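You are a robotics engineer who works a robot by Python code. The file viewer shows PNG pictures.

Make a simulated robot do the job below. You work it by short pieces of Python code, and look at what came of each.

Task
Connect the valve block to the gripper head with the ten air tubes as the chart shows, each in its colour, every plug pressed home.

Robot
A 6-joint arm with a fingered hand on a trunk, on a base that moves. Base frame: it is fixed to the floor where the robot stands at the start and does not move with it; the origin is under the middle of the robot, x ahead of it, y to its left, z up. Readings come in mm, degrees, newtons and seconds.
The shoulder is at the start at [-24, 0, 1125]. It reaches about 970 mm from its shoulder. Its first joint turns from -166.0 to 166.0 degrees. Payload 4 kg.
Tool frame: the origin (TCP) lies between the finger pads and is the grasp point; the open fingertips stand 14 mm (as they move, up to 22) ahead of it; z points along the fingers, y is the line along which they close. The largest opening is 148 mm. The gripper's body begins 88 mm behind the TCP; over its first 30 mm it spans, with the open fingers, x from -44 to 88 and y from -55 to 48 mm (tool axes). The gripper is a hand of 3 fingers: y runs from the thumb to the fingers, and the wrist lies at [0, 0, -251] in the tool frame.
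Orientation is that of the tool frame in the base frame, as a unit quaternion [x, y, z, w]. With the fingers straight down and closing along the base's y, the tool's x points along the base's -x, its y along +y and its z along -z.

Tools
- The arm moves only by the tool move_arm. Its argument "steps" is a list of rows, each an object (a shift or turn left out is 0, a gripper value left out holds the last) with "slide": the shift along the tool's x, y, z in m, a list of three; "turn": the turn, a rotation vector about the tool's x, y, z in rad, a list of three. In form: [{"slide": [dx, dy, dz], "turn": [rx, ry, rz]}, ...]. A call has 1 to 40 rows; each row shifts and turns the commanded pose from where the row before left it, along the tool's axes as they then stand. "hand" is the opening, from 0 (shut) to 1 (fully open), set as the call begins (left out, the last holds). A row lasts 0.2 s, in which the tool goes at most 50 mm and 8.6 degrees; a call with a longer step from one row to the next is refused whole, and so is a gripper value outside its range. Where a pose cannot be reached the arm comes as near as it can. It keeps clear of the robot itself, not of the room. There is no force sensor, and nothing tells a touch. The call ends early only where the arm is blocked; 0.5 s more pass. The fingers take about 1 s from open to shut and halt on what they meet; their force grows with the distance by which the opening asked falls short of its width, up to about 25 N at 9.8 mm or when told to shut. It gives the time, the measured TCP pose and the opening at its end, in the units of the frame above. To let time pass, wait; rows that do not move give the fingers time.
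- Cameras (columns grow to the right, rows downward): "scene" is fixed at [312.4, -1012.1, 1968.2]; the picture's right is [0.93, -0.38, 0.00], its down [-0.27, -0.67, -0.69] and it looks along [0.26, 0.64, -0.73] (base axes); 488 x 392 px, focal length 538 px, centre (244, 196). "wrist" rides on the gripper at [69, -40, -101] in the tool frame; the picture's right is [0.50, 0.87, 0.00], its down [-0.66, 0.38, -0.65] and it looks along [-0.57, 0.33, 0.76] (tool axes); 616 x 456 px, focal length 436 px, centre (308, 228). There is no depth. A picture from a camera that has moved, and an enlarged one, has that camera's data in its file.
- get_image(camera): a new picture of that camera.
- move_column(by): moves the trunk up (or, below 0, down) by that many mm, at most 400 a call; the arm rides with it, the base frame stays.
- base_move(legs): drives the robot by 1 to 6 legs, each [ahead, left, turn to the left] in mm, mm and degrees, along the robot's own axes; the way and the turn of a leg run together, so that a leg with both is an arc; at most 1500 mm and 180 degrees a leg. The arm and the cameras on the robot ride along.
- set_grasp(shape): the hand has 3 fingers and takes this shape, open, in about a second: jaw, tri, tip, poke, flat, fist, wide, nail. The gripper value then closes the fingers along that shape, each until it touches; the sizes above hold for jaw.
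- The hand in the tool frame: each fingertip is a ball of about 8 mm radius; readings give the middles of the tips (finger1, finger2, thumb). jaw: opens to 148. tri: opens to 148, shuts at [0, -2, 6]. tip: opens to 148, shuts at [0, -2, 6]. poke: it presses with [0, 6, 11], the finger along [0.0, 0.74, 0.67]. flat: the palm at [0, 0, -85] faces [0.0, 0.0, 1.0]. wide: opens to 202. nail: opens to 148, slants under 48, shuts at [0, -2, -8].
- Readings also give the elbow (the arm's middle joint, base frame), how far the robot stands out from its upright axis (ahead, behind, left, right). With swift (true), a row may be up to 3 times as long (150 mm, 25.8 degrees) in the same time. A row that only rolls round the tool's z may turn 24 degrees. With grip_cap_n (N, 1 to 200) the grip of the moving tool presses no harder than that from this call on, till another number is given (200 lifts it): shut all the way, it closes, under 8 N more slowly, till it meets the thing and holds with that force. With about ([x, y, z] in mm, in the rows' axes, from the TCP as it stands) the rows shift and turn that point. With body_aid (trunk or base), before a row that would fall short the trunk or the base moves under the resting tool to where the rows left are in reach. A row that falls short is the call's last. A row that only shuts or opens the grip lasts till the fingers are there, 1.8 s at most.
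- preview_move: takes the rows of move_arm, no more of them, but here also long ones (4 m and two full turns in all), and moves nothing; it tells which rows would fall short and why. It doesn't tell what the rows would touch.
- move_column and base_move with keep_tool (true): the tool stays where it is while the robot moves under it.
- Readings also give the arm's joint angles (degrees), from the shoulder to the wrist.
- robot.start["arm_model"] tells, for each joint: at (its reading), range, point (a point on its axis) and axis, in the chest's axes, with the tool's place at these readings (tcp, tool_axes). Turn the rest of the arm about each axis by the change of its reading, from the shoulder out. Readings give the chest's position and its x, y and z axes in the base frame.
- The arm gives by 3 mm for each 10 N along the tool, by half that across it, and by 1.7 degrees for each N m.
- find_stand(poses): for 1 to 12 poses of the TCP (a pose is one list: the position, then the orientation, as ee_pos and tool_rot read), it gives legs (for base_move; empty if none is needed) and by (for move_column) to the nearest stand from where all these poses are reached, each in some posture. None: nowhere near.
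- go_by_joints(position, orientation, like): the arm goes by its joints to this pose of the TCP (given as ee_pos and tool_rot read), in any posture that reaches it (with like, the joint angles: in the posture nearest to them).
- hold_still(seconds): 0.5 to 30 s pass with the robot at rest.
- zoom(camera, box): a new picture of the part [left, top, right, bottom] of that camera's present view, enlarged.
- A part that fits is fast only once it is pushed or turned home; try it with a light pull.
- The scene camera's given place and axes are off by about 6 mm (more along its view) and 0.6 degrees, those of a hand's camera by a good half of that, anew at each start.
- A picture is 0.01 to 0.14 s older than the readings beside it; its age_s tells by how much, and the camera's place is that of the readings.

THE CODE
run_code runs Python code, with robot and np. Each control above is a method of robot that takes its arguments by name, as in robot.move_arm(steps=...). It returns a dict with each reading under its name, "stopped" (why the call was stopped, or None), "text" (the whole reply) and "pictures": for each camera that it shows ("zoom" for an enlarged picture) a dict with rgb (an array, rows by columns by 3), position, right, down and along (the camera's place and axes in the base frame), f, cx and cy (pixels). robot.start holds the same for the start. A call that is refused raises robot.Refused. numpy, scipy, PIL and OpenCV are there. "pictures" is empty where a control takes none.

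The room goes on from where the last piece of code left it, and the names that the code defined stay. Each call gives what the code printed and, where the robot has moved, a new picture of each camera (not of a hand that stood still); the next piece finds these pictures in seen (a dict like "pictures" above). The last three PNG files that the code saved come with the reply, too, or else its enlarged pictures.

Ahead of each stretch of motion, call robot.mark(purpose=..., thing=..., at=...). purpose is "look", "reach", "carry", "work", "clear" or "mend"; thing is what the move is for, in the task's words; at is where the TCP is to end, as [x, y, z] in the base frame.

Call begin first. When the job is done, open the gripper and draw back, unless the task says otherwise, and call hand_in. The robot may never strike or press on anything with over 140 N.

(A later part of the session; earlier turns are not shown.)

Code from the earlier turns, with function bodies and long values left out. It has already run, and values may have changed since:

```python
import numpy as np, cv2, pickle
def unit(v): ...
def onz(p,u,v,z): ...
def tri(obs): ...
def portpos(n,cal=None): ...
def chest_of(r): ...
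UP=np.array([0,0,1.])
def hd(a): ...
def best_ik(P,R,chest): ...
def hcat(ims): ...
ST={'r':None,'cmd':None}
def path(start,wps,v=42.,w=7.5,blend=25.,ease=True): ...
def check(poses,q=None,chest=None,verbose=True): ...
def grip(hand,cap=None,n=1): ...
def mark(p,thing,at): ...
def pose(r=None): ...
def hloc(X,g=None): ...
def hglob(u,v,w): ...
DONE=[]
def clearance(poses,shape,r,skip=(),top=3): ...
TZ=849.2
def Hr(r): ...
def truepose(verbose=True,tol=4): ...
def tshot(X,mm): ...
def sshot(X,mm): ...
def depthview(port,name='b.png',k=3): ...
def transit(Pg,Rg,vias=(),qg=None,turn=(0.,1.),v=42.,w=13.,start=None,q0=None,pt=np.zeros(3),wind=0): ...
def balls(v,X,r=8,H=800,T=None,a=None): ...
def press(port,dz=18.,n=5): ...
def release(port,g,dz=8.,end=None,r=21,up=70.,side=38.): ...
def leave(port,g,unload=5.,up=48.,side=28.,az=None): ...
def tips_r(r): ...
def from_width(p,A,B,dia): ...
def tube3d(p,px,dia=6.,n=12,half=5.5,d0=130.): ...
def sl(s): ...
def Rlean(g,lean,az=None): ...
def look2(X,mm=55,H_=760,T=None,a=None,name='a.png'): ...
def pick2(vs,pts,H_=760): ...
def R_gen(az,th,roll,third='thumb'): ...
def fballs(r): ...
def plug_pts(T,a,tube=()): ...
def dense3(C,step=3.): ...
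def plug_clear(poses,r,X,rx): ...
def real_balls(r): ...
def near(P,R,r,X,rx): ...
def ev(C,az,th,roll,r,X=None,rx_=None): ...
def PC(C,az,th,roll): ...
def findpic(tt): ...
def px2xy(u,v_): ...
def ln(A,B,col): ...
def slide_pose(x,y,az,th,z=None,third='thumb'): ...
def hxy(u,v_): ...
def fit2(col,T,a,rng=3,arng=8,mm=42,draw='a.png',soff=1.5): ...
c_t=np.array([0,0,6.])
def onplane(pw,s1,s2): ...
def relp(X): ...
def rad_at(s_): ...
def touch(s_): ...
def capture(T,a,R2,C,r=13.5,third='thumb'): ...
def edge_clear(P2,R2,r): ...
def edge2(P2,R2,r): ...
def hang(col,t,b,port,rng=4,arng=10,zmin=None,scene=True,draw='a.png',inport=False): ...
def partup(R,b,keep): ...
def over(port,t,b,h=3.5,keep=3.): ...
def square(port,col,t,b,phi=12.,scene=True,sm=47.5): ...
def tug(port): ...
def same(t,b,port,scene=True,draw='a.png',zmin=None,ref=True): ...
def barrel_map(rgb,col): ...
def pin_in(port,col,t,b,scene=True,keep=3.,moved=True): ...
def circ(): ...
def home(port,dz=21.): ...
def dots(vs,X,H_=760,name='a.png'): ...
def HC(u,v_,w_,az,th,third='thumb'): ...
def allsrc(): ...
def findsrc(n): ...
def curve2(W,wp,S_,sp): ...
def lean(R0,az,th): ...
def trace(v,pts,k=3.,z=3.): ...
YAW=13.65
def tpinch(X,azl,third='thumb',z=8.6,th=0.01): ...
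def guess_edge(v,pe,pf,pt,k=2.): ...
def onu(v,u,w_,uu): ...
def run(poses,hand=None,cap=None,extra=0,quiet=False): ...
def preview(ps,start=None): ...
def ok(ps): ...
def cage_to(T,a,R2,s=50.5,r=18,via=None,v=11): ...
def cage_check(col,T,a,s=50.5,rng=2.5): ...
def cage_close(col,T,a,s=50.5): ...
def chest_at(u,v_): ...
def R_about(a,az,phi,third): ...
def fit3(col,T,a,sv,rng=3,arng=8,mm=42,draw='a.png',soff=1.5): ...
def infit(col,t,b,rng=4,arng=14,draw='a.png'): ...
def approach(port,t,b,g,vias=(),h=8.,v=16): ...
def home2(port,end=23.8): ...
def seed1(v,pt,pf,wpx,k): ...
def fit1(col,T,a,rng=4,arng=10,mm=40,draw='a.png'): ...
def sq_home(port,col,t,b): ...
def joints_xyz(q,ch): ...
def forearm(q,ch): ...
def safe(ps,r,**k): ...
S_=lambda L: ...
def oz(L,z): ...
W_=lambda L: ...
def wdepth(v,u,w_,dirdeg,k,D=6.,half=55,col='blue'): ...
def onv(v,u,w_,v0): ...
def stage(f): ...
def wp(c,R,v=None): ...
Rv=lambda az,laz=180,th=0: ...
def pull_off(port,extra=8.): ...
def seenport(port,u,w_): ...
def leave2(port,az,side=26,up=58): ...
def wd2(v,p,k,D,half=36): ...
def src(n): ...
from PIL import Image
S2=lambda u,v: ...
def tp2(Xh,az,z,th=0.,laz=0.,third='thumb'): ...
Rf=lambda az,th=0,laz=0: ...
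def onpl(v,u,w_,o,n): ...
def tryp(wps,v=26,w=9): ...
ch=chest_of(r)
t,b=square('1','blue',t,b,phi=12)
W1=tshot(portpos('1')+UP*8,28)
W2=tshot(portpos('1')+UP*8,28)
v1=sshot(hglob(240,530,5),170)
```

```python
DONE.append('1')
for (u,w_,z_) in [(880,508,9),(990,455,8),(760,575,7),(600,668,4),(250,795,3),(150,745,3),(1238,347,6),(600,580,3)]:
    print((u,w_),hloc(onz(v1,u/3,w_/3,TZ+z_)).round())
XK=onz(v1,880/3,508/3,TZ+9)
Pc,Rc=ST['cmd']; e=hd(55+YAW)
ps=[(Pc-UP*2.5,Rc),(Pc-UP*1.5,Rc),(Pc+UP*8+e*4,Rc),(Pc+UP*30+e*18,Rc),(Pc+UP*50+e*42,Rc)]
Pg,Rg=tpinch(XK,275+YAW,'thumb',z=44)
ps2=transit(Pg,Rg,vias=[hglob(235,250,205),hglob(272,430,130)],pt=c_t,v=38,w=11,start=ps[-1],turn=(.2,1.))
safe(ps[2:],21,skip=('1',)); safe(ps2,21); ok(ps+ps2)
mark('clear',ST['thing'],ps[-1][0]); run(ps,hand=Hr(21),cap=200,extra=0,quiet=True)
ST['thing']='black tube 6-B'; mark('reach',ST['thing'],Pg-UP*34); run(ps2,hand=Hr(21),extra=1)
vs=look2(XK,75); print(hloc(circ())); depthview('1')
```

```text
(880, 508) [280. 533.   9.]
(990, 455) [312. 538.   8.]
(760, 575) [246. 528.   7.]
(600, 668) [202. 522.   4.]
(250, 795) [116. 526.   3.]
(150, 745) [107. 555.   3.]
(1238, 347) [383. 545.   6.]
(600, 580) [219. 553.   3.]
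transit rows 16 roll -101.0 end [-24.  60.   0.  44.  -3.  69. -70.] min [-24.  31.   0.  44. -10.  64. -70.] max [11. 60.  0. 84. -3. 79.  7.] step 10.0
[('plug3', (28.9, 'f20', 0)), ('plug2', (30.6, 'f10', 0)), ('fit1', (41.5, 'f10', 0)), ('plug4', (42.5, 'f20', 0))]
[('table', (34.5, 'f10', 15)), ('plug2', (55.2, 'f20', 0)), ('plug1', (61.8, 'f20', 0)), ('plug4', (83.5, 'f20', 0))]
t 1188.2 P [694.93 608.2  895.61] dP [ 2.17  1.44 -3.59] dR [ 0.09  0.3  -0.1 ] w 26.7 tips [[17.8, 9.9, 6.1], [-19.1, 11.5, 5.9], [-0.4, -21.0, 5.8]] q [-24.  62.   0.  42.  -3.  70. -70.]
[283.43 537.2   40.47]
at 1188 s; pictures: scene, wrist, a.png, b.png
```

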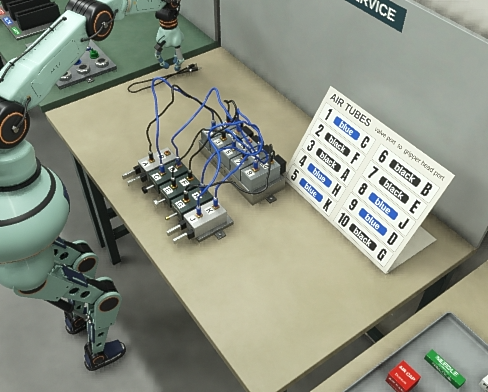

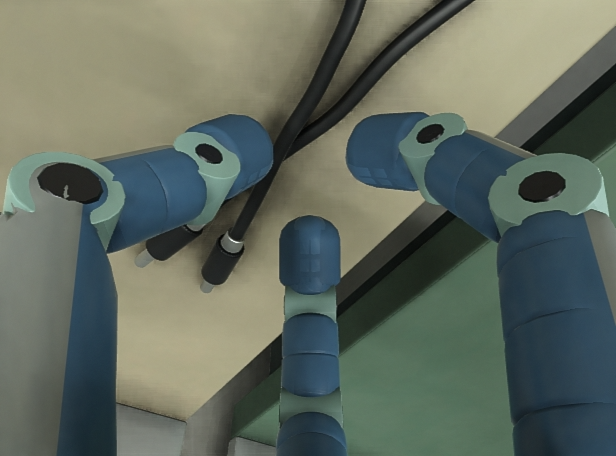

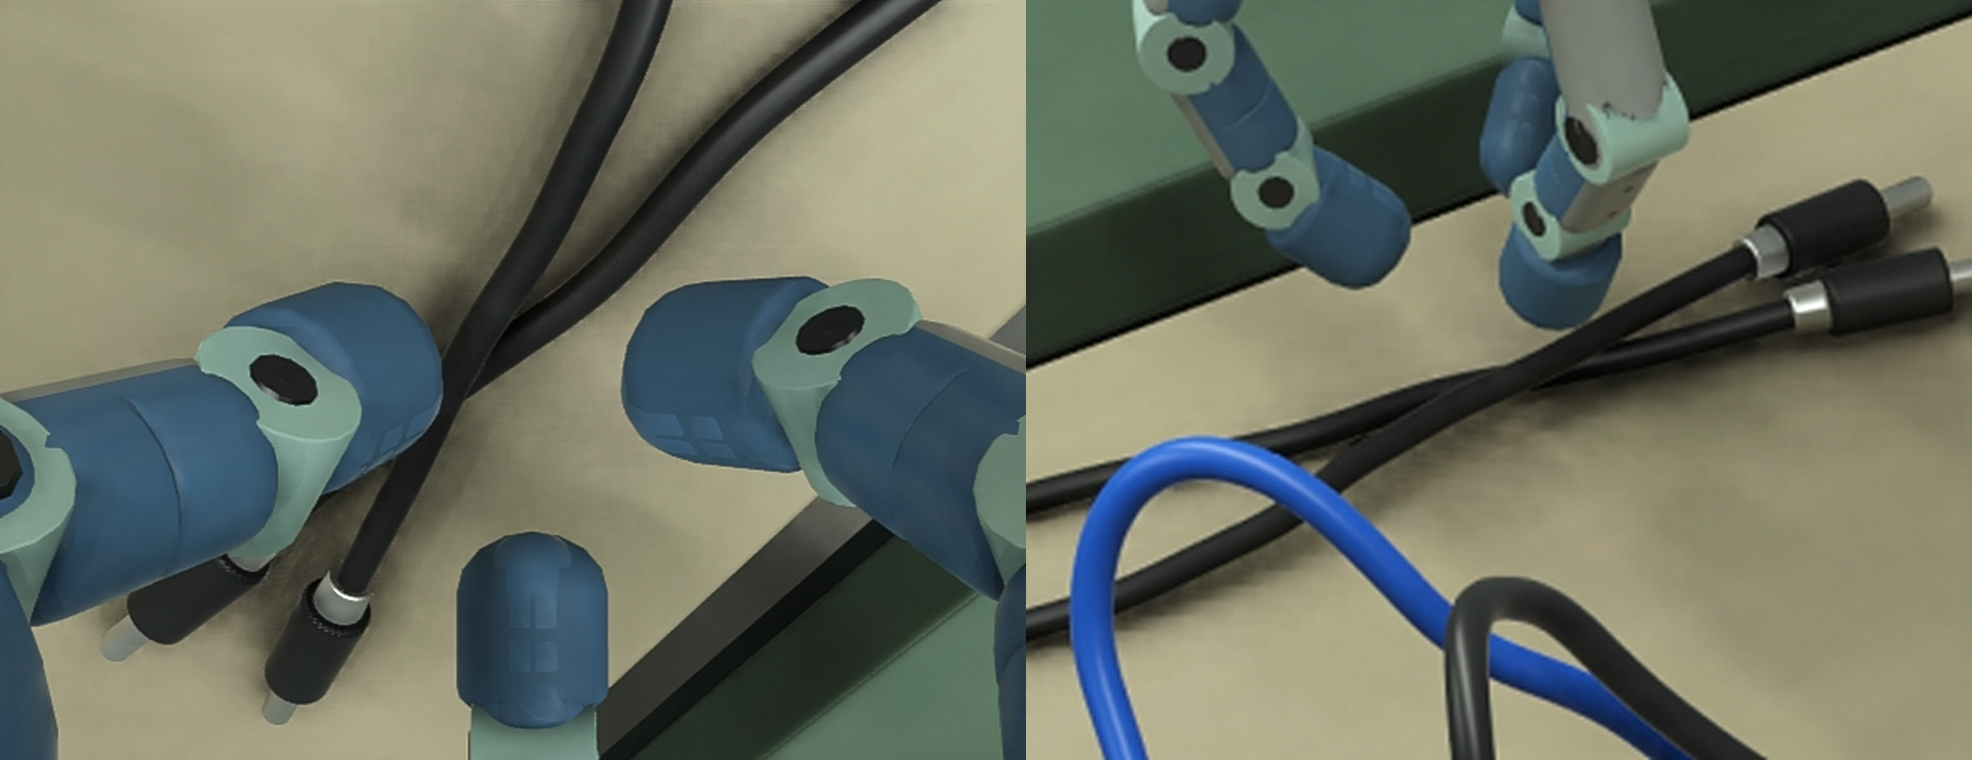

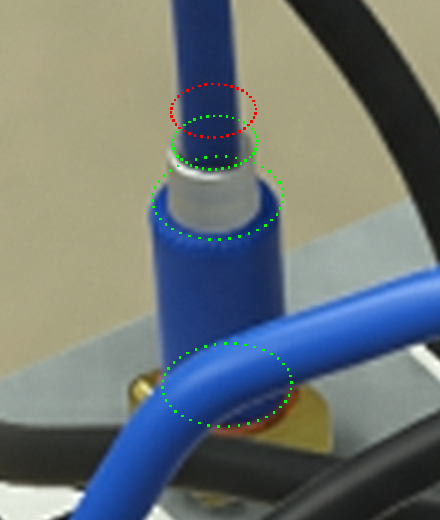

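```python
k0=vs[0]['rgb'].shape[0]/760; k1=vs[1]['rgb'].shape[0]/760
def cross2(A,B,n=9):
    from scipy.interpolate import interp1d
    B=np.array(B,float); tb=np.linspace(0,len(B)-1,400); Bi=interp1d(np.arange(len(B)),B,axis=0)(tb); out=[]
    for (u,w_) in A:
        res=[tri([(vs[0],u*k0,w_*k0),(vs[1],(p[0]-1026)*k1,p[1]*k1)]) for p in Bi]; i=int(np.argmin([r_[1][0] for r_ in res])); out.append(np.r_[hloc(res[i][0]),res[i][1][0]])
    return np.array(out).round(1)
print(cross2([(644,0),(605,100),(560,200),(515,280),(470,350),(440,410),(395,495),(350,585)],[(1030,622),(1130,590),(1290,512),(1360,462),(1440,418),(1510,382),(1590,340),(1660,297),(1748,260)]))
print(cross2([(880,20),(780,100),(700,170),(620,255),(540,322)],[(1030,497),(1110,483),(1280,438),(1370,412),(1450,391),(1560,372),(1650,348),(1790,311)]))
print([hloc(onz(vs[0],u*k0,w_*k0,TZ+3)).round(1).tolist() for u,w_ in [(880,20),(780,100),(700,170),(620,255),(540,322),(480,372),(320,505)]])
print(hloc(pick2(vs,[((348,588),(1748,260))])[0]))
```

```text
[[238.7 523.2   8.1   0. ]
 [250.4 526.3   8.4   0. ]
 [264.2 529.2   8.2   0. ]
 [276.9 530.7   8.6   0. ]
 [289.  531.1   9.9   0.1]
 [300.3 532.9   9.9   0. ]
 [316.7 534.8  11.9   0.1]
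 [339.6 538.9   9.8   0. ]]
[[224.5 549.6   3.9   0. ]
 [238.4 545.6   5.1   0. ]
 [251.  542.9   5.8   0. ]
 [266.9 541.8   4.8   0. ]
 [282.1 538.7   4.3   0. ]]
[[224.5, 550.0, 3.0], [238.6, 546.4, 3.0], [251.6, 543.9, 3.0], [267.4, 542.4, 3.0], [282.6, 539.1, 3.0], [294.9, 536.4, 3.0], [332.1, 528.2, 3.0]]
[749.99 623.47 859.31] [0.34 0.34]
[339.7  538.76  10.11]
at 1188 s; pictures: none, as the robot has not moved
```

```python
X=hglob(297,532.3,9)
Pg,Rg=tpinch(X,276+YAW,'thumb',z=9.8); P,R=pose(); ST['cmd']=(P,R)
ps=[(P+(Pg-P)*np.array([min(1,f*1.7)]*2+[f]),Rg) for f in (.25,.55,.85,1)]; safe(ps,21); ok(ps)
run(ps,extra=0); print(hloc(circ())); grip(0,3.5)
vs=look2(circ(),65); print(hloc(circ()))
```

```text
[('table', (0.3, 'f10', 3)), ('vtab', (319.2, 'cam', 3)), ('vbase', (328.9, 'cam', 3)), ('valve', (335.7, 'cam', 3))]
t 1189.6 P [707.25 608.06 868.83] dP [-1.69 -2.12  3.83] dR [ 0.14  0.02 -0.16] w 27.1 tips [[17.9, 11.0, 5.0], [-19.1, 11.5, 5.9], [-0.4, -21.0, 5.8]] q [-24.  67.   0.  35.  -3.  71. -72.]
[295.14 534.41  14.07]
t 1190.9 P [707.79 607.21 868.07] dP [-1.14 -2.96  3.07] dR [ 0.09 -0.2  -0.22] w 5.8 tips [[17.3, 10.9, 5.9], [-11.5, 7.1, 7.5], [-0.6, -9.2, 6.8]] q [-24.  67.   0.  35.  -3.  71. -72.]
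[291.72 536.96  12.13]
at 1191 s; pictures: scene, wrist, a.png
```

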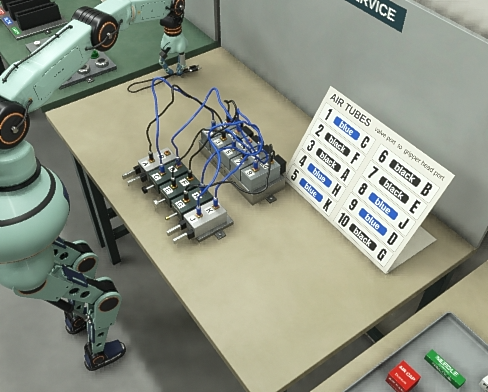

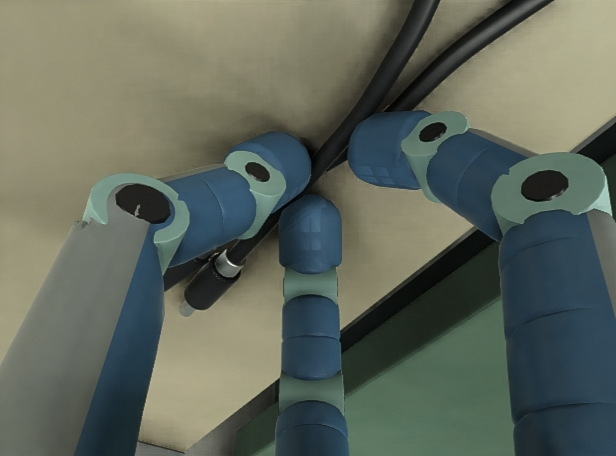

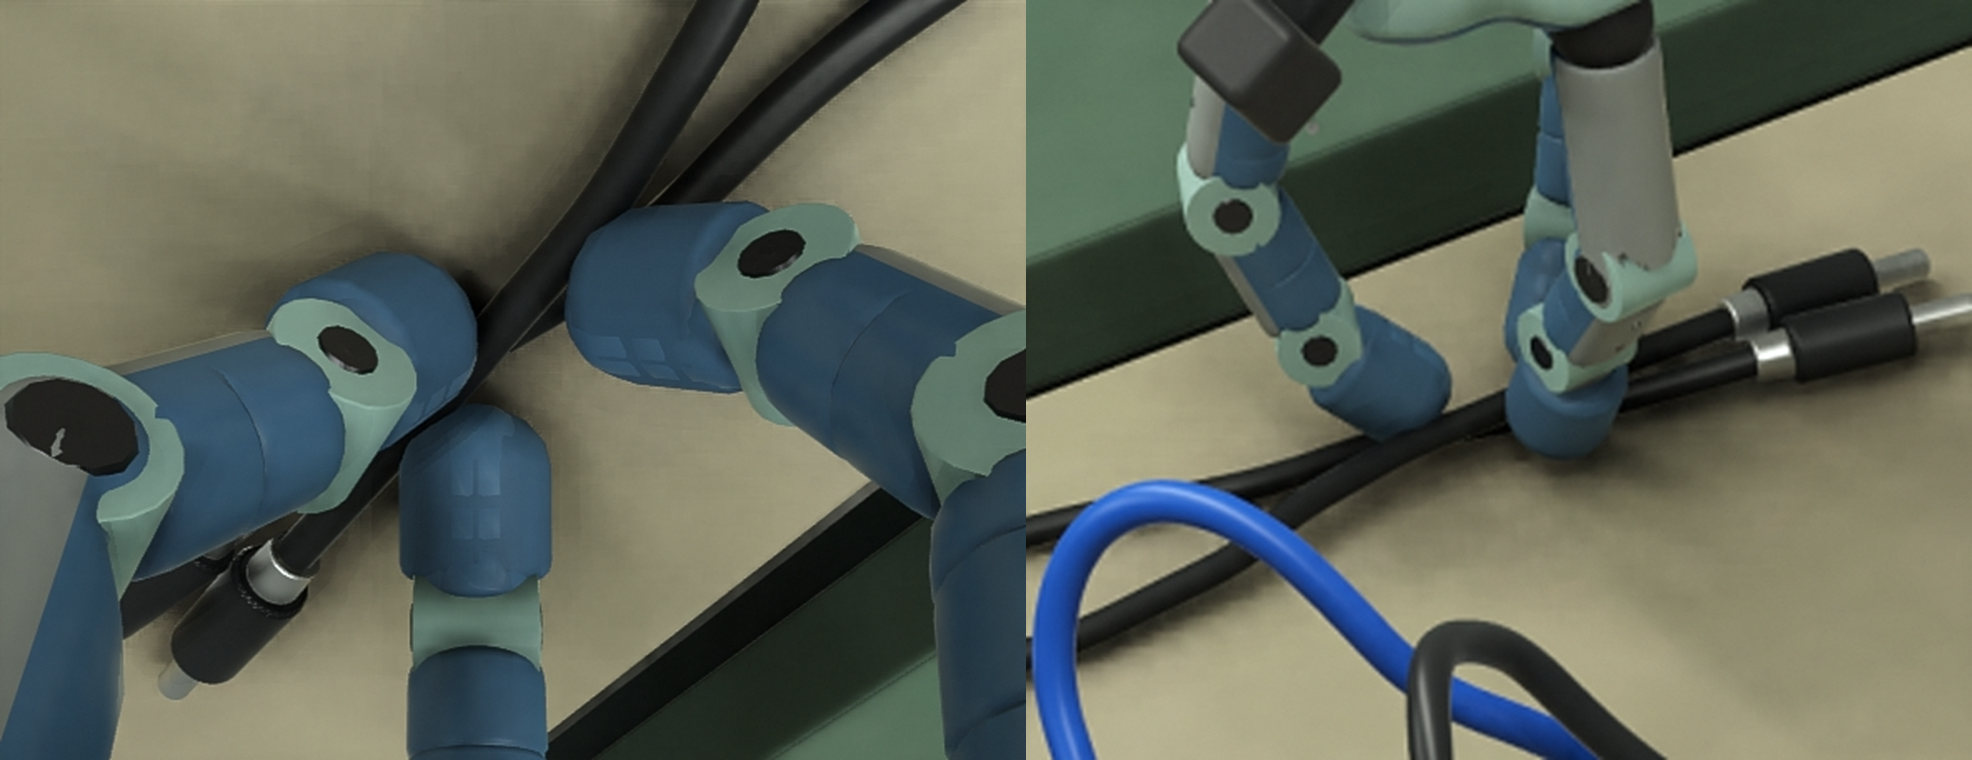

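```python
P,R=pose(); ST['cmd']=(P-UP*1.5,R)
mark('carry',ST['thing'],hglob(-200,530,10))
run([(P+UP*1,R),(P+UP*2.5,R),(P+UP*4,R),(P+UP*6,R),(P+UP*10,R),(P+UP*16,R),(P+UP*24,R)],extra=1)
vs=look2(circ(),75); print(hloc(circ()))
```

```text
t 1192.7 P [706.16 608.98 892.98] dP [-1.62  1.77  0.91] dR [-0.08  0.    0.02] w 5.7 tips [[15.5, 10.1, 4.5], [-11.2, 6.5, 7.6], [-0.6, -9.2, 6.8]] q [-24.  65.   0.  36.  -3.  73. -72.]
[291.26 538.44  37.47]
at 1193 s; pictures: scene, wrist, a.png
```

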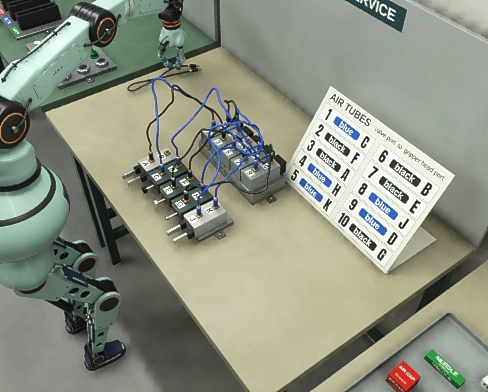

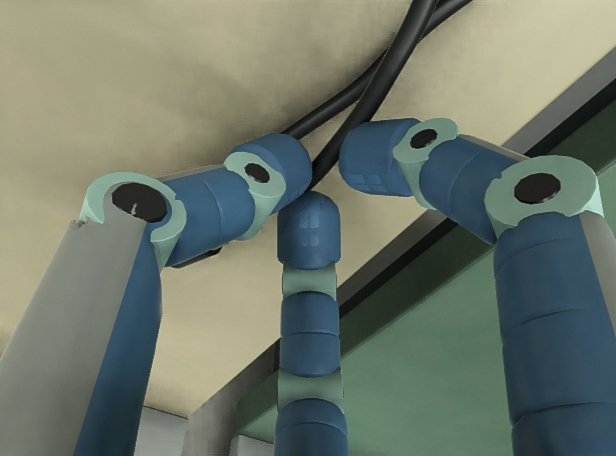

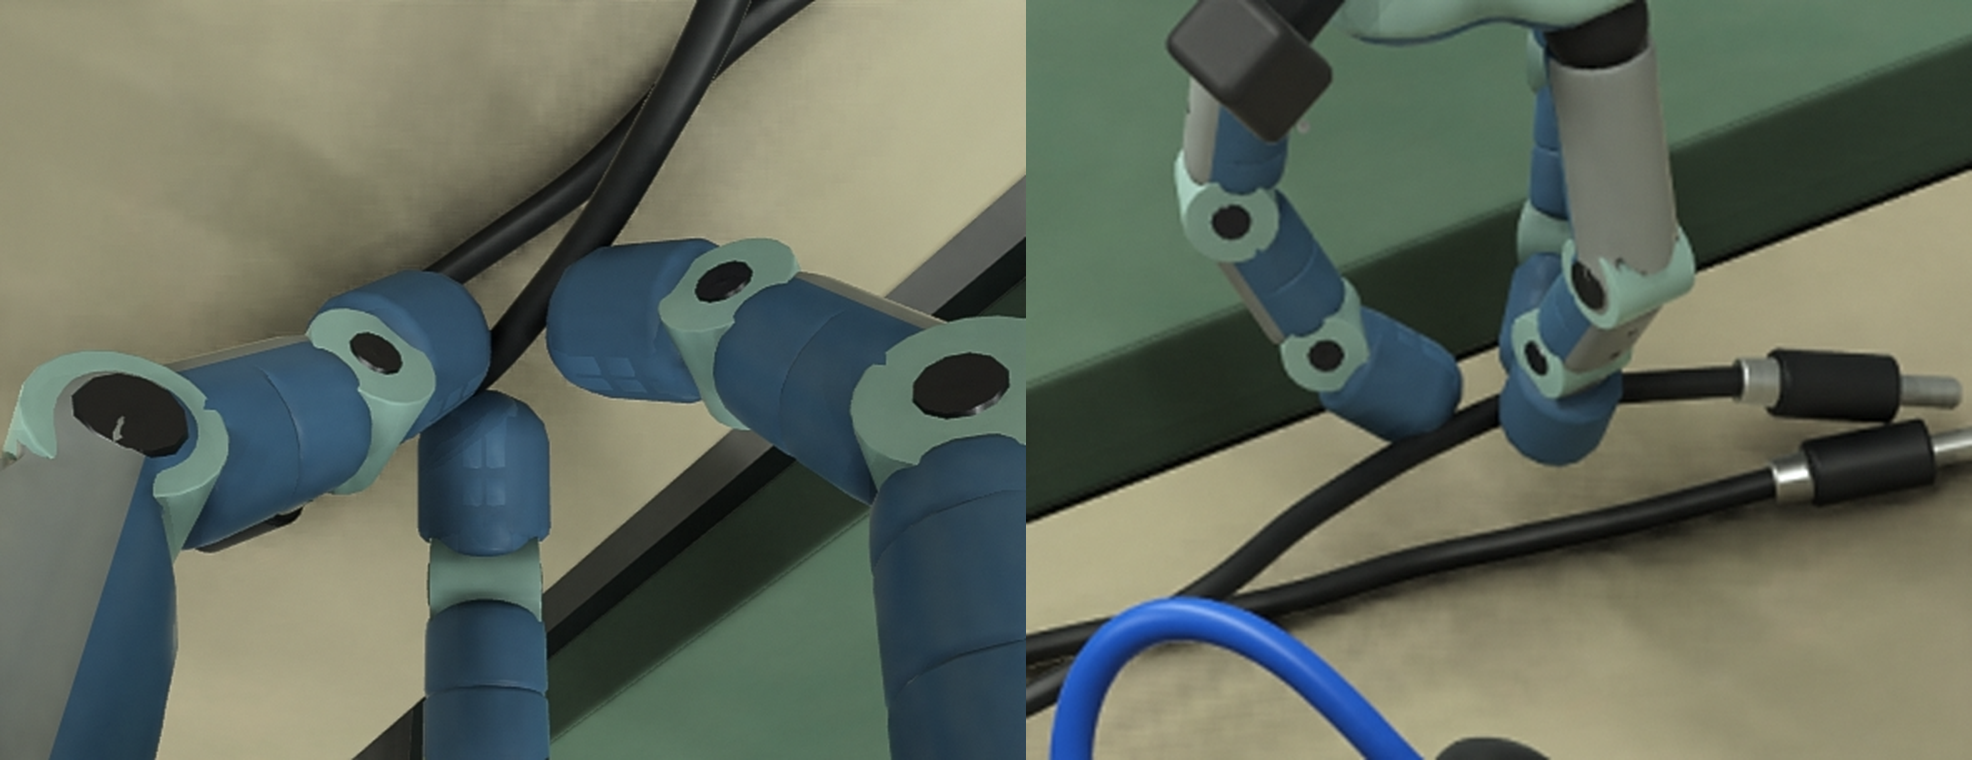

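```python
P,R=pose(); ST['cmd']=(P,R)
ps=path((P,R),[wp((278,468,36),Rv(254)),wp((215,392,34),Rv(222)),wp((115,368,32),Rv(188)),wp((10,385,30),Rv(155))],v=24,w=7)
e,Q=check(ps,verbose=False); print(e,Q[-1].round())
safe(ps,12); ok(ps); run(ps,extra=0); print(hloc(circ()))
v1=sshot(hglob(120,470,0),300); Image.fromarray(v1['rgb']).resize((976,784)).save('a.png')
```

```text
0.02023283085104613 [-19.  22.   0. 127.  -6.  24.  49.]
[('table', (20.5, 'f10', 18)), ('tabL', (154.1, 'f22', 17)), ('plate', (169.1, 'f22', 15)), ('mod', (169.8, 'f22', 15))]
t 1197.0 P [468.99 395.   885.23] dP [ 3.09 -1.23  0.03] dR [-0.05  0.07  0.41] w 5.8 tips [[15.5, 10.1, 4.5], [-11.2, 6.5, 7.6], [-0.6, -9.2, 6.8]] q [-19.  22.   0. 126.  -6.  25.  49.]
[ 16.89 383.46  29.73]
at 1197 s; pictures: scene, wrist, a.png
```

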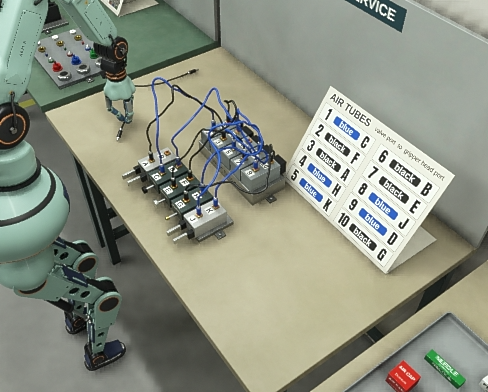

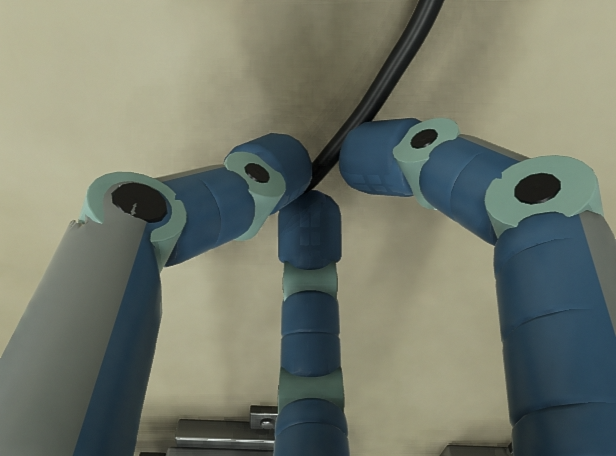

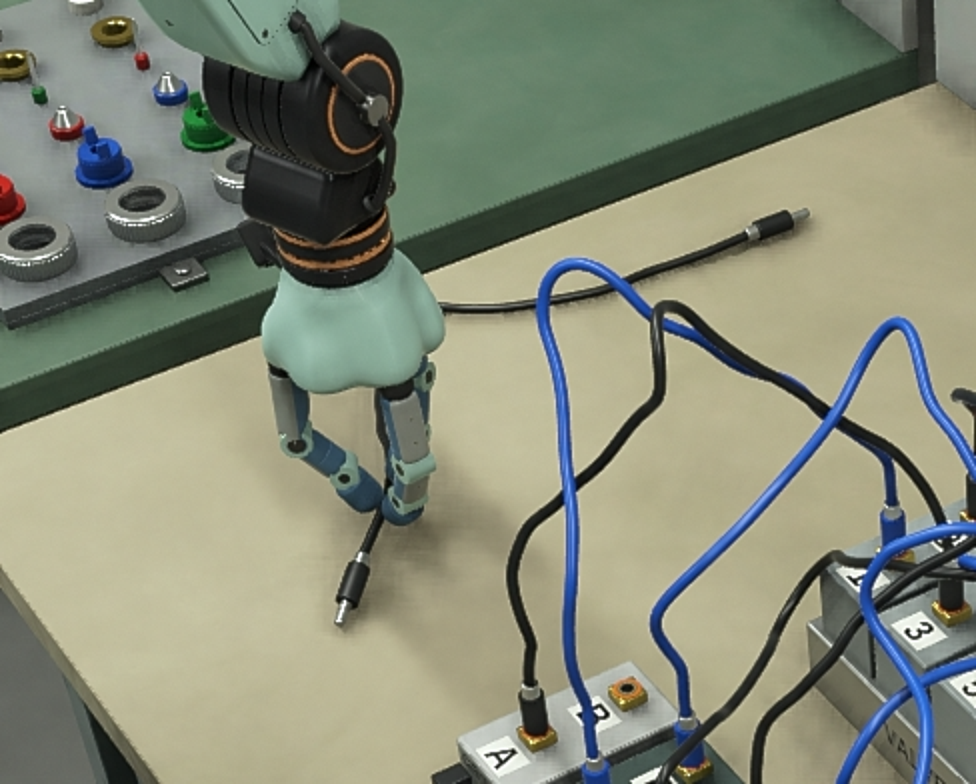

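```python
P,R=pose(); ST['cmd']=(P,R)
ps=path((P,R),[wp((-65,445,27),Rv(132,180,5)),wp((-135,512,22),Rv(114,180,9)),wp((-207,540,10),Rv(104,180,12))],v=22,w=7)
e,Q=check(ps,verbose=False); print(e,Q[::2].round())
safe(ps,18); ok(ps); run(ps,extra=1); print(hloc(circ()))
v1=sshot(hglob(0,520,0),320); Image.fromarray(v1['rgb']).resize((976,784)).save('a.png')
```

```text
0.0005502760773988047 [[-19.  22.   0. 126.  -6.  25.  49.]
 [-22.  22.   0. 128.  -6.  25.  59.]
 [-28.  21.   0. 130.  -5.  25.  73.]
 [-33.  22.   0. 132.  -3.  25.  86.]
 [-39.  22.   0. 132.  -0.  26.  98.]
 [-45.  23.   0. 132.   3.  26. 109.]
 [-51.  25.   0. 134.   6.  24. 117.]
 [-54.  25.   0. 135.   9.  23. 121.]]
[('table', (-1.9, 'f10', 12)), ('tabL', (153.3, 'f22', 0)), ('plate', (172.0, 'f22', 0)), ('mod', (172.9, 'f22', 0))]
t 1200.3 P [218.37 495.95 864.61] dP [-1.29  0.03 -0.46] dR [-0.18 -0.26 -0.41] w 6.3 tips [[16.5, 10.7, 4.3], [-11.2, 6.5, 7.6], [-0.6, -9.2, 6.8]] q [-55.  26.   0. 134.   9.  23. 122.]
[-204.93  537.07    8.62]
at 1201 s; pictures: scene, wrist, a.png
```

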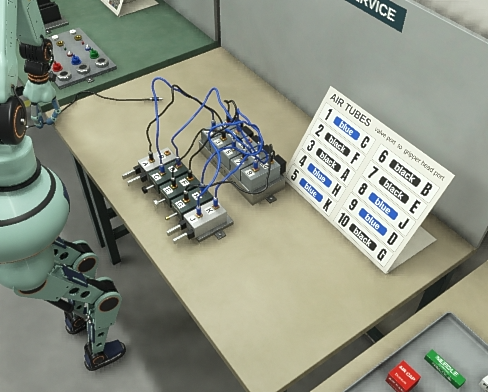

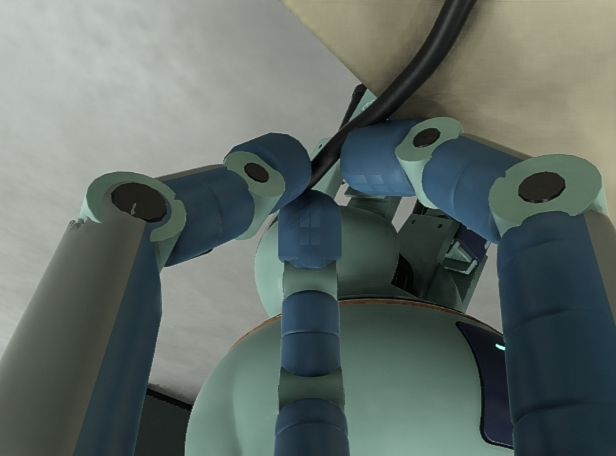

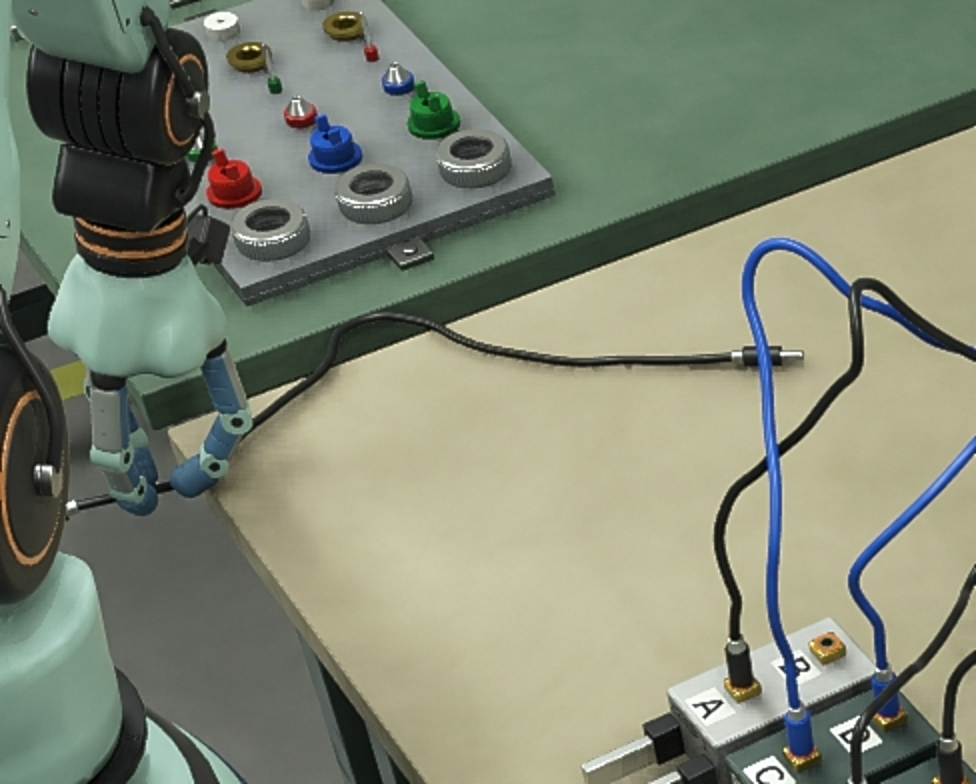

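```python
c=hloc(circ())
for (u,w_) in [(255,424),(322,368),(345,328),(385,316),(440,330),(490,350),(570,361),(735,357)]:
    print((u,w_),[ (hloc(onz(v1,u/2,w_/2,TZ+z_)).round()[:2].tolist(), round(np.linalg.norm(hloc(onz(v1,u/2,w_/2,TZ+z_))-c))) for z_ in (3,25,50)])
print('table end',hloc(onz(v1,400/2,343/2,TZ)).round(),hloc(onz(v1,172/2,430/2,TZ)).round())
v2=sshot(hglob(-50,590,20),130); Image.fromarray(v2['rgb']).resize((1220,980),Image.LANCZOS).save('a.png')
```

```text
(255, 424) [([-133.0, 570.0], 80), ([-139.0, 540.0], 68), ([-147.0, 506.0], 78)]
(322, 368) [([-76.0, 599.0], 143), ([-84.0, 569.0], 126), ([-92.0, 534.0], 120)]
(345, 328) [([-47.0, 630.0], 183), ([-55.0, 599.0], 163), ([-65.0, 564.0], 149)]
(385, 316) [([-21.0, 627.0], 205), ([-30.0, 596.0], 186), ([-40.0, 561.0], 172)]
(440, 330) [([2.0, 593.0], 214), ([-8.0, 563.0], 200), ([-18.0, 528.0], 192)]
(490, 350) [([19.0, 555.0], 224), ([9.0, 525.0], 215), ([-2.0, 492.0], 212)]
(570, 361) [([55.0, 515.0], 261), ([45.0, 487.0], 255), ([33.0, 454.0], 255)]
(735, 357) [([142.0, 459.0], 356), ([130.0, 431.0], 352), ([116.0, 400.0], 352)]
table end [-24. 599.   0.] [-176.  598.    0.]
at 1201 s; pictures: a.png
```

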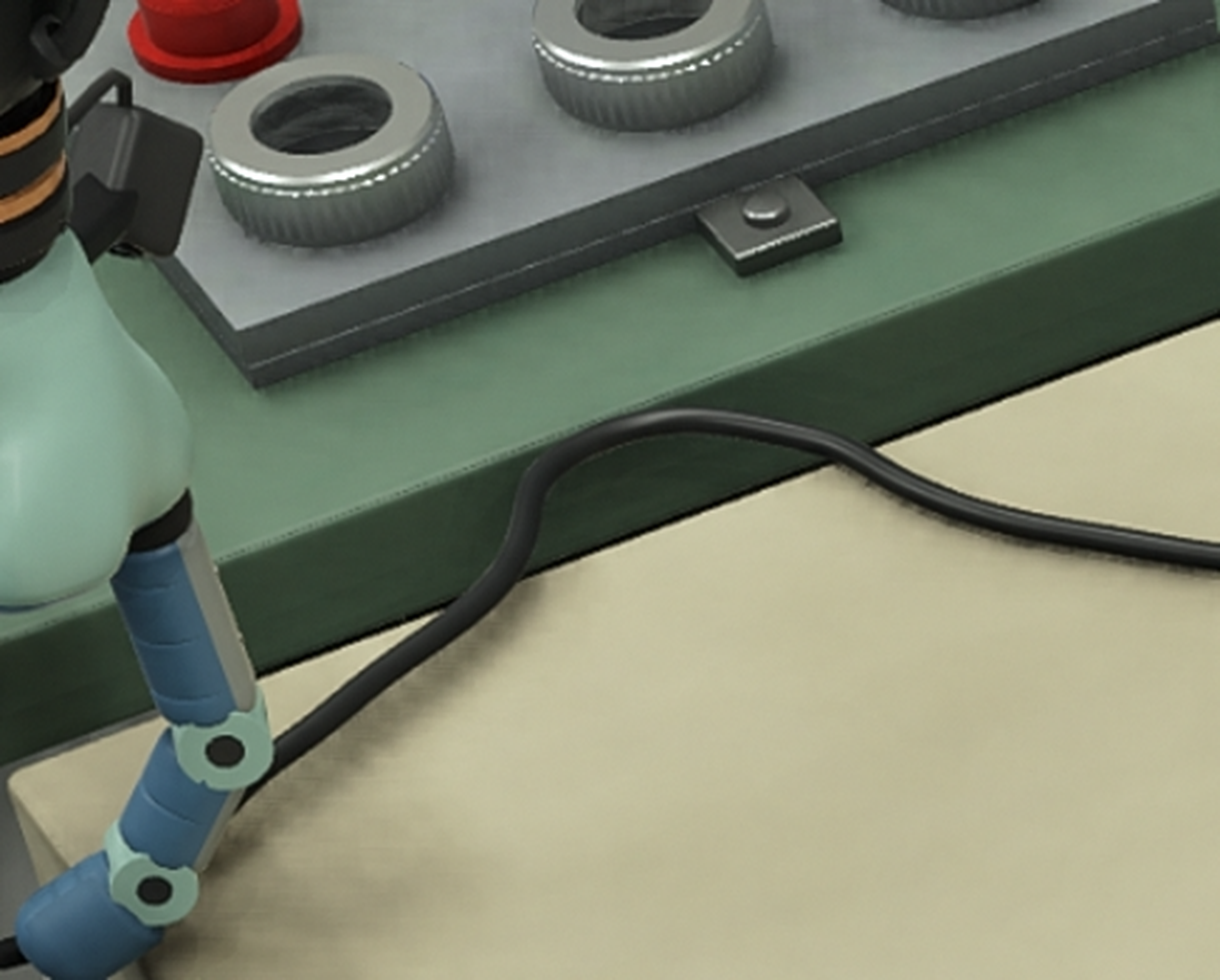

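```python
P,R=pose(); ST['cmd']=(P,R)
ps=path((P,R),[wp((-185,505,28),Rv(114,180,12)),wp((-140,455,52),Rv(135,180,11)),wp((-70,395,85),Rv(160,180,10)),wp((-35,320,95),Rv(172,180,9))],v=24,w=7)
e,Q=check(ps,verbose=False); print(e,Q[::2].round())
safe(ps,18); ok(ps); mark('mend',ST['thing'],ps[-1][0]); run(ps,extra=0); print(hloc(circ()))
v1=sshot(hglob(40,470,0),300); Image.fromarray(v1['rgb']).resize((976,784)).save('a.png')
```

```text
0.0011712055030671247 [[-55.  26.   0. 134.   9.  23. 122.]
 [-50.  22.   0. 137.   8.  24. 112.]
 [-43.  18.   0. 138.   6.  27.  94.]
 [-36.  15.   0. 137.   4.  31.  75.]
 [-29.  13.   0. 135.   2.  35.  58.]
 [-22.  12.   0. 132.   1.  39.  40.]
 [-15.  11.   0. 131.   1.  40.  26.]
 [-10.  11.   0. 130.   0.  41.  18.]]
[('table', (1.7, 'f10', 0)), ('tabL', (132.0, 'f20', 13)), ('mod', (132.3, 'f22', 13)), ('plugA', (135.4, 'f22', 13))]
t 1203.9 P [439.41 323.37 950.15] dP [0.98 0.7  0.03] dR [-0.01  0.2   0.57] w 5.7 tips [[15.1, 9.1, 4.1], [-11.2, 6.5, 7.6], [0.5, -6.7, 6.8]] q [-10.  12.   0. 129.   0.  41.  17.]
[-28.72 321.6   94.02]
at 1204 s; pictures: scene, wrist, a.png
```

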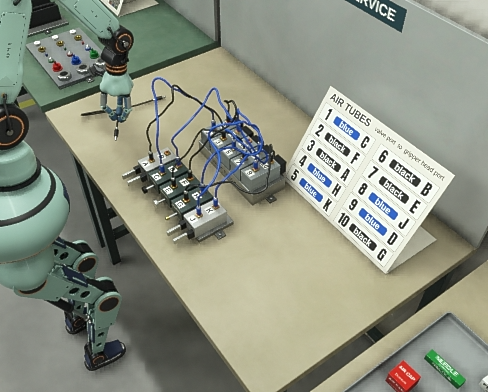

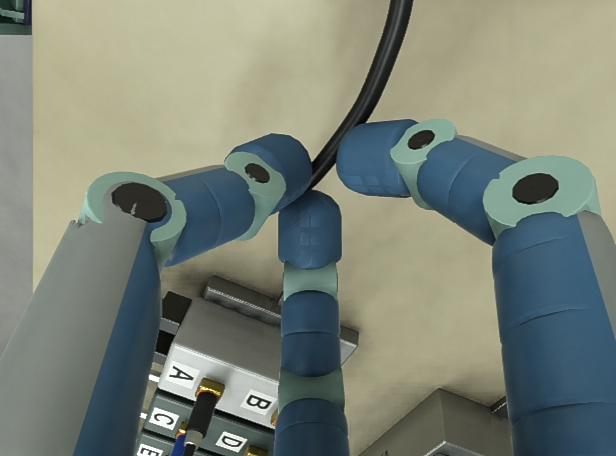

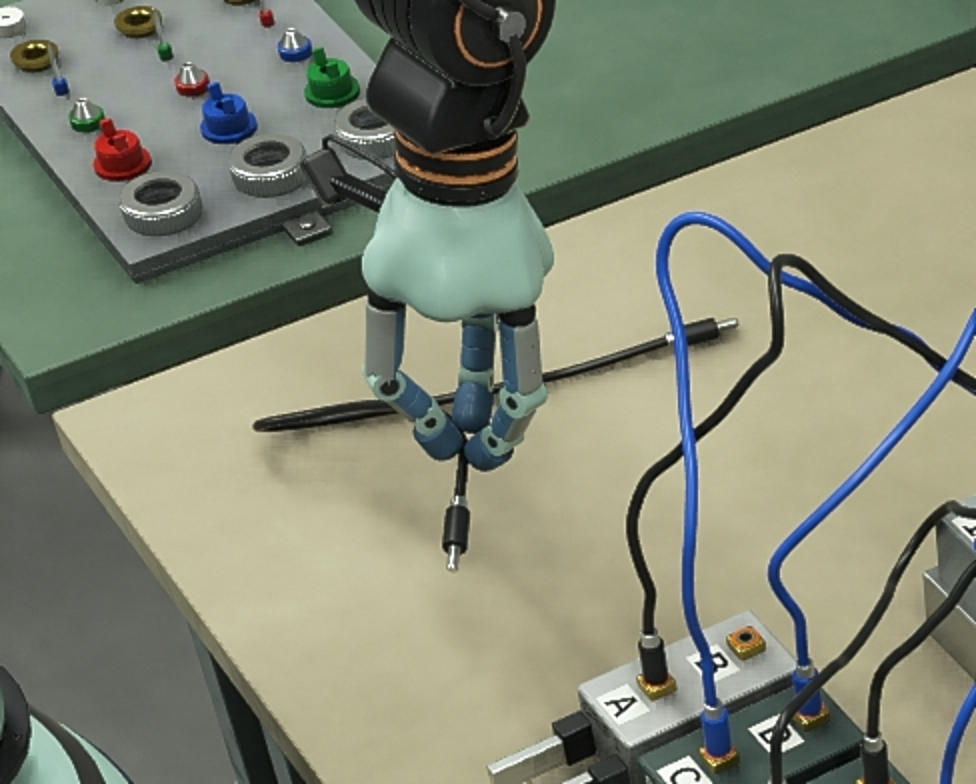

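```python
print([hloc(onz(v1,u/2,w_/2,TZ+z_)).round().tolist() for u,w_,z_ in [(255,426,20),(255,426,5),(737,323,5),(560,375,3)]])
ch0=(hglob(-388,0,282.5),)+tuple(ch[1:])
for L,droop,reach,dep in ((60,30,54,20),(75,39,64,33),(95,50,73,52),(115,60,78,74)):
  for paz in (205,220,235):
    a_=unit(hd(paz+YAW)*np.cos(np.radians(droop))-UP*np.sin(np.radians(droop))); C=hglob(-177.5,440,3)+hd(paz+YAW)*(reach-4)-UP*(dep-3)
    best=max(((min(edge2(C-R_about(a_,az+YAW,33,'thumb')@c_t,R_about(a_,az+YAW,33,'thumb'),18).min(),clearance([(C-R_about(a_,az+YAW,33,'thumb')@c_t,R_about(a_,az+YAW,33,'thumb'))],'jaw',18,top=1)[0][1][0]),az) for az in range(170,240,3)))
    R2=R_about(a_,best[1]+YAW,33,'thumb'); print(L,paz,best,best_ik(C-R2@c_t,R2,ch0)[0].round())
```

```text
[[-92.0, 494.0, 20.0], [-87.0, 513.0, 5.0], [191.0, 438.0, 5.0], [81.0, 456.0, 3.0]]
60 205 (5.0, 194) [-66.  52.   0.  89.   3.  65.  55.]
60 220 (5.2, 200) [-71.  57.   0.  82.  -7.  76.  63.]
60 235 (3.4, 197) [-76.  63.   0.  75. -18.  87.  75.]
75 205 (14.1, 188) [-70.  50.   0.  95.  -3.  57.  68.]
75 220 (11.9, 191) [-74.  54.   0.  89. -12.  67.  75.]
75 235 (8.0, 188) [-77.  59.   0.  84. -21.  77.  84.]
95 205 (24.3, 182) [-75.  49.   0. 102. -13.  47.  84.]
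95 220 (20.8, 182) [-77.  53.   0.  97. -19.  57.  90.]
95 235 (14.3, 182) [-79.  56.   0.  95. -27.  63.  95.]
115 205 (35.2, 179) [-79.  50.   0. 107. -26.  38. 102.]
115 220 (29.1, 179) [-80.  52.   0. 105. -30.  46. 105.]
115 235 (21.0, 179) [-81.  54.   0. 103. -36.  52. 109.]
at 1204 s; pictures: none, as the robot has not moved
```

```python
mark('carry',ST['thing'],pose()[0])
r=robot.base_move(legs=[[-2,-250,0]],keep_tool=True); print(r['text'][:520])
ST['r']=r; ST['cmd']=pose(); ch=chest_of(r); print(hloc(ch[0]),hloc(circ()))
v1=sshot(hglob(40,470,0),300); Image.fromarray(v1['rgb']).resize((976,784)).save('a.png')
```

```text
time: 1209.4
ee_pos: [443.4, 323.3, 951.1]
tool_rot: [0.668, 0.74, -0.067, -0.046]
grip_width: 5.7
shape: jaw
fingertips: [[15.1, 9.1, 4.1], [-11.2, 6.5, 7.6], [0.5, -6.7, 6.8]]
joint angles: [-41.5, 25.6, 0.0, 106.7, 1.5, 49.2, 47.5]
elbow: [344.0, 110.3, 1427.1]
trunk travel left (down, up): [-277.0, 39.0]
robot x, y, heading: [209.4, -47.8, 12.8]
stands out: [407.0, 276.0, 415.0, 260.0]
chest position: [163.0, -63.7, 1132.0]
chest axes: [[0.967, 0.2193, -0.1295], [-0.2212, 0.9752, -0.0003], [0.1263, 0.0289, 0.99
[-392.9     9.56  282.8 ] [-25.69 319.97  92.55]
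at 1209 s; pictures: scene, wrist, a.png
```

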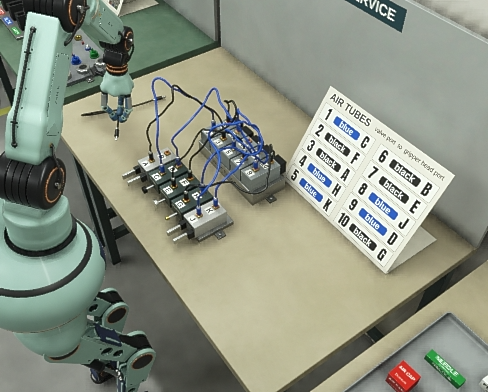

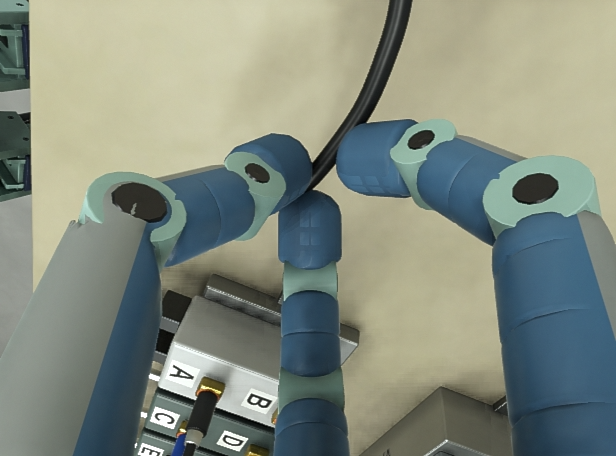

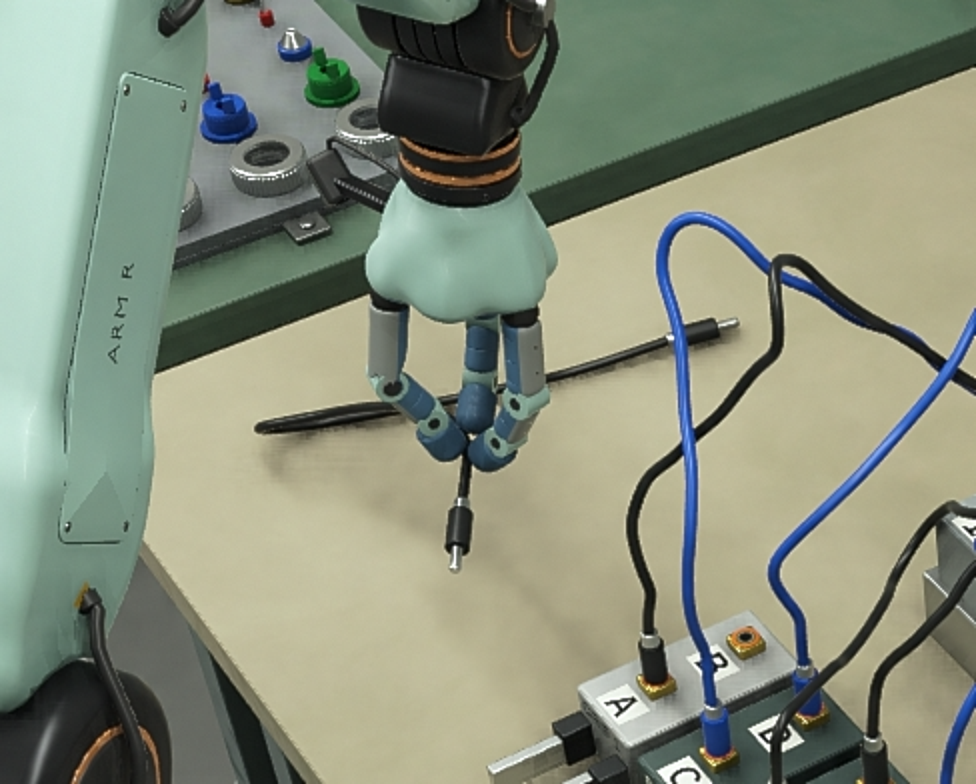

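```python
P,R=pose(); ST['cmd']=(P,R)
ps=path((P,R),[wp((-115,345,52),Rv(152,180,6)),wp((-188,380,22),Rv(130,180,5)),wp((-221,396,2),Rv(120,200,4))],v=22,w=7)
e,Q=check(ps,verbose=False); print(e,Q[::2].round())
safe(ps,20); ok(ps); mark('carry',ST['thing'],ps[-1][0]); run(ps,extra=1); print(hloc(circ()))
v1=sshot(hglob(0,470,0),300); Image.fromarray(v1['rgb']).resize((976,784)).save('a.png')
```

```text
0.000788200986666471 [[-42.  26.   0. 107.   2.  49.  48.]
 [-44.  25.   0. 111.   1.  45.  56.]
 [-49.  25.   0. 116.  -1.  39.  71.]
 [-54.  26.   0. 119.  -2.  34.  87.]
 [-59.  28.   0. 121.  -4.  30. 104.]
 [-65.  31.   0. 121.  -6.  27. 123.]
 [-69.  33.   0. 120.  -9.  27. 136.]]
[('table', (3.8, 'f10', 9)), ('mod', (128.4, 'f22', 1)), ('tabL', (128.5, 'f20', 0)), ('plugA', (132.8, 'f22', 0))]
t 1212.2 P [239.03 351.99 856.54] dP [-0.15 -0.64 -0.64] dR [ 0.12  0.19 -0.12] w 5.6 tips [[15.1, 9.1, 4.1], [-10.2, 6.4, 8.3], [0.5, -8.9, 7.3]] q [-68.  33.   0. 120.  -9.  27. 136.]
[-217.59  393.71    0.57]
at 1212 s; pictures: scene, wrist, a.png
```

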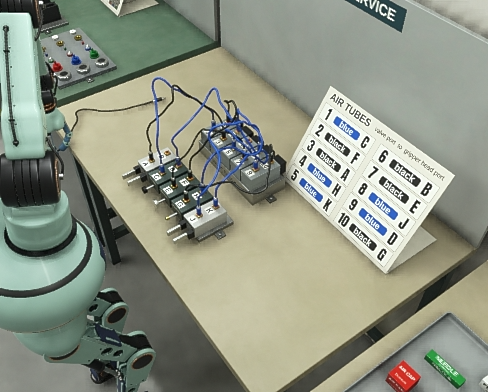

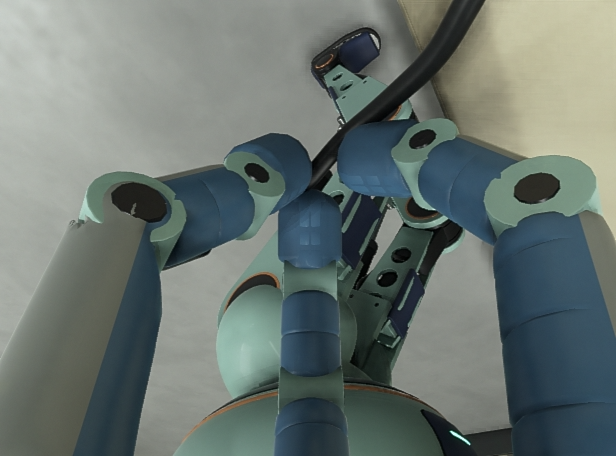

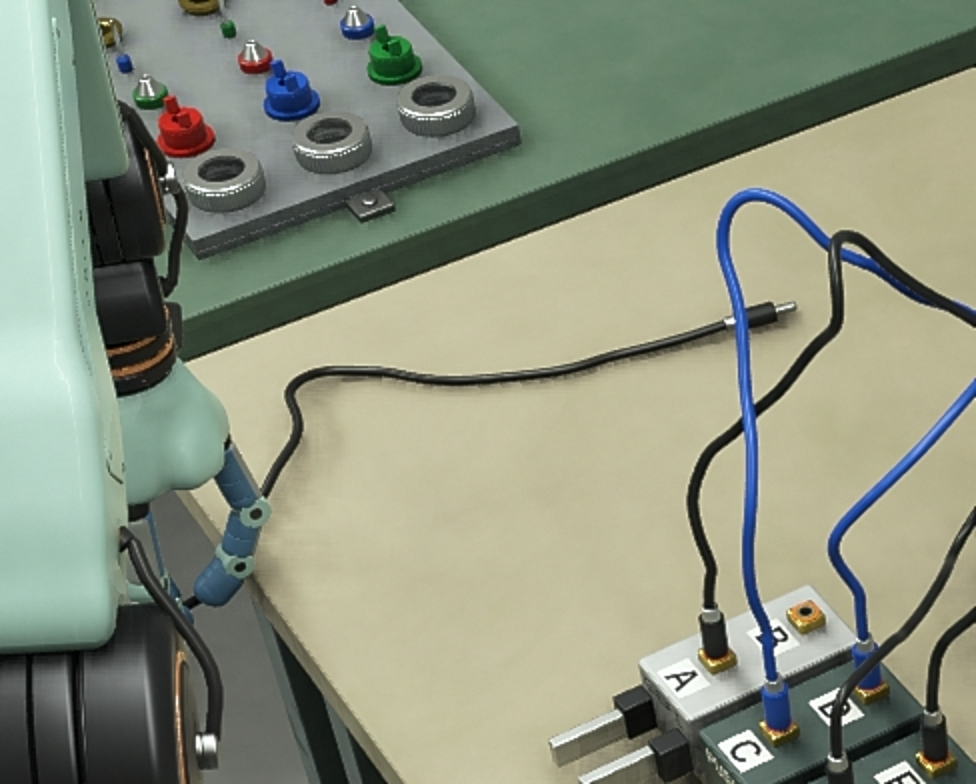

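```python
P,R=pose(); ST['cmd']=(P,R)
ps=path((P,R),[wp((-195,392,60),Rv(120,200,2)),wp((-110,375,215),Rv(118,20,4)),wp((20,335,365),Rv(108,25,12)),wp((165,260,432),Rv(98,25,19))],v=32,w=8)
e,Q=check(ps,verbose=False); print(e,Q[::3].round(),Q[-1].round())
safe(ps,12); ok(ps); mark('mend',ST['thing'],ps[-1][0]); run(ps,extra=1); print(hloc(circ()))
v1=sshot(hglob(170,300,190),300); Image.fromarray(v1['rgb']).resize((976,784)).save('a.png')
```

```text
0.00287058164764617 [[-68.  33.   0. 120.  -9.  27. 136.]
 [-67.  24.   0. 120. -10.  34. 134.]
 [-63.  15.   0. 116. -11.  45. 131.]
 [-59.   8.   0. 109. -11.  55. 127.]
 [-53.   5.   0. 101. -11.  62. 124.]
 [-46.   5.   0.  89. -10.  69. 120.]
 [-36.   8.   0.  79.  -7.  71. 114.]
 [-29.  12.   0.  68.  -5.  74. 110.]] [-29.  12.   0.  68.  -5.  74. 110.]
[('table', (16.7, 'f10', 0)), ('bar', (228.7, 'f22', 2)), ('carrier', (239.9, 'f21', 3)), ('mod', (241.2, 'f20', 4))]
t 1217.0 P [ 642.24  312.97 1290.24] dP [-2.26  2.85  3.36] dR [-0.41 -0.19  0.11] w 5.5 tips [[14.3, 8.1, 4.3], [-9.1, 4.2, 6.7], [0.2, -8.2, 5.4]] q [-30.  13.   0.  67.  -5.  75. 111.]
[166.13 260.83 436.42]
at 1218 s; pictures: scene, wrist, a.png
```

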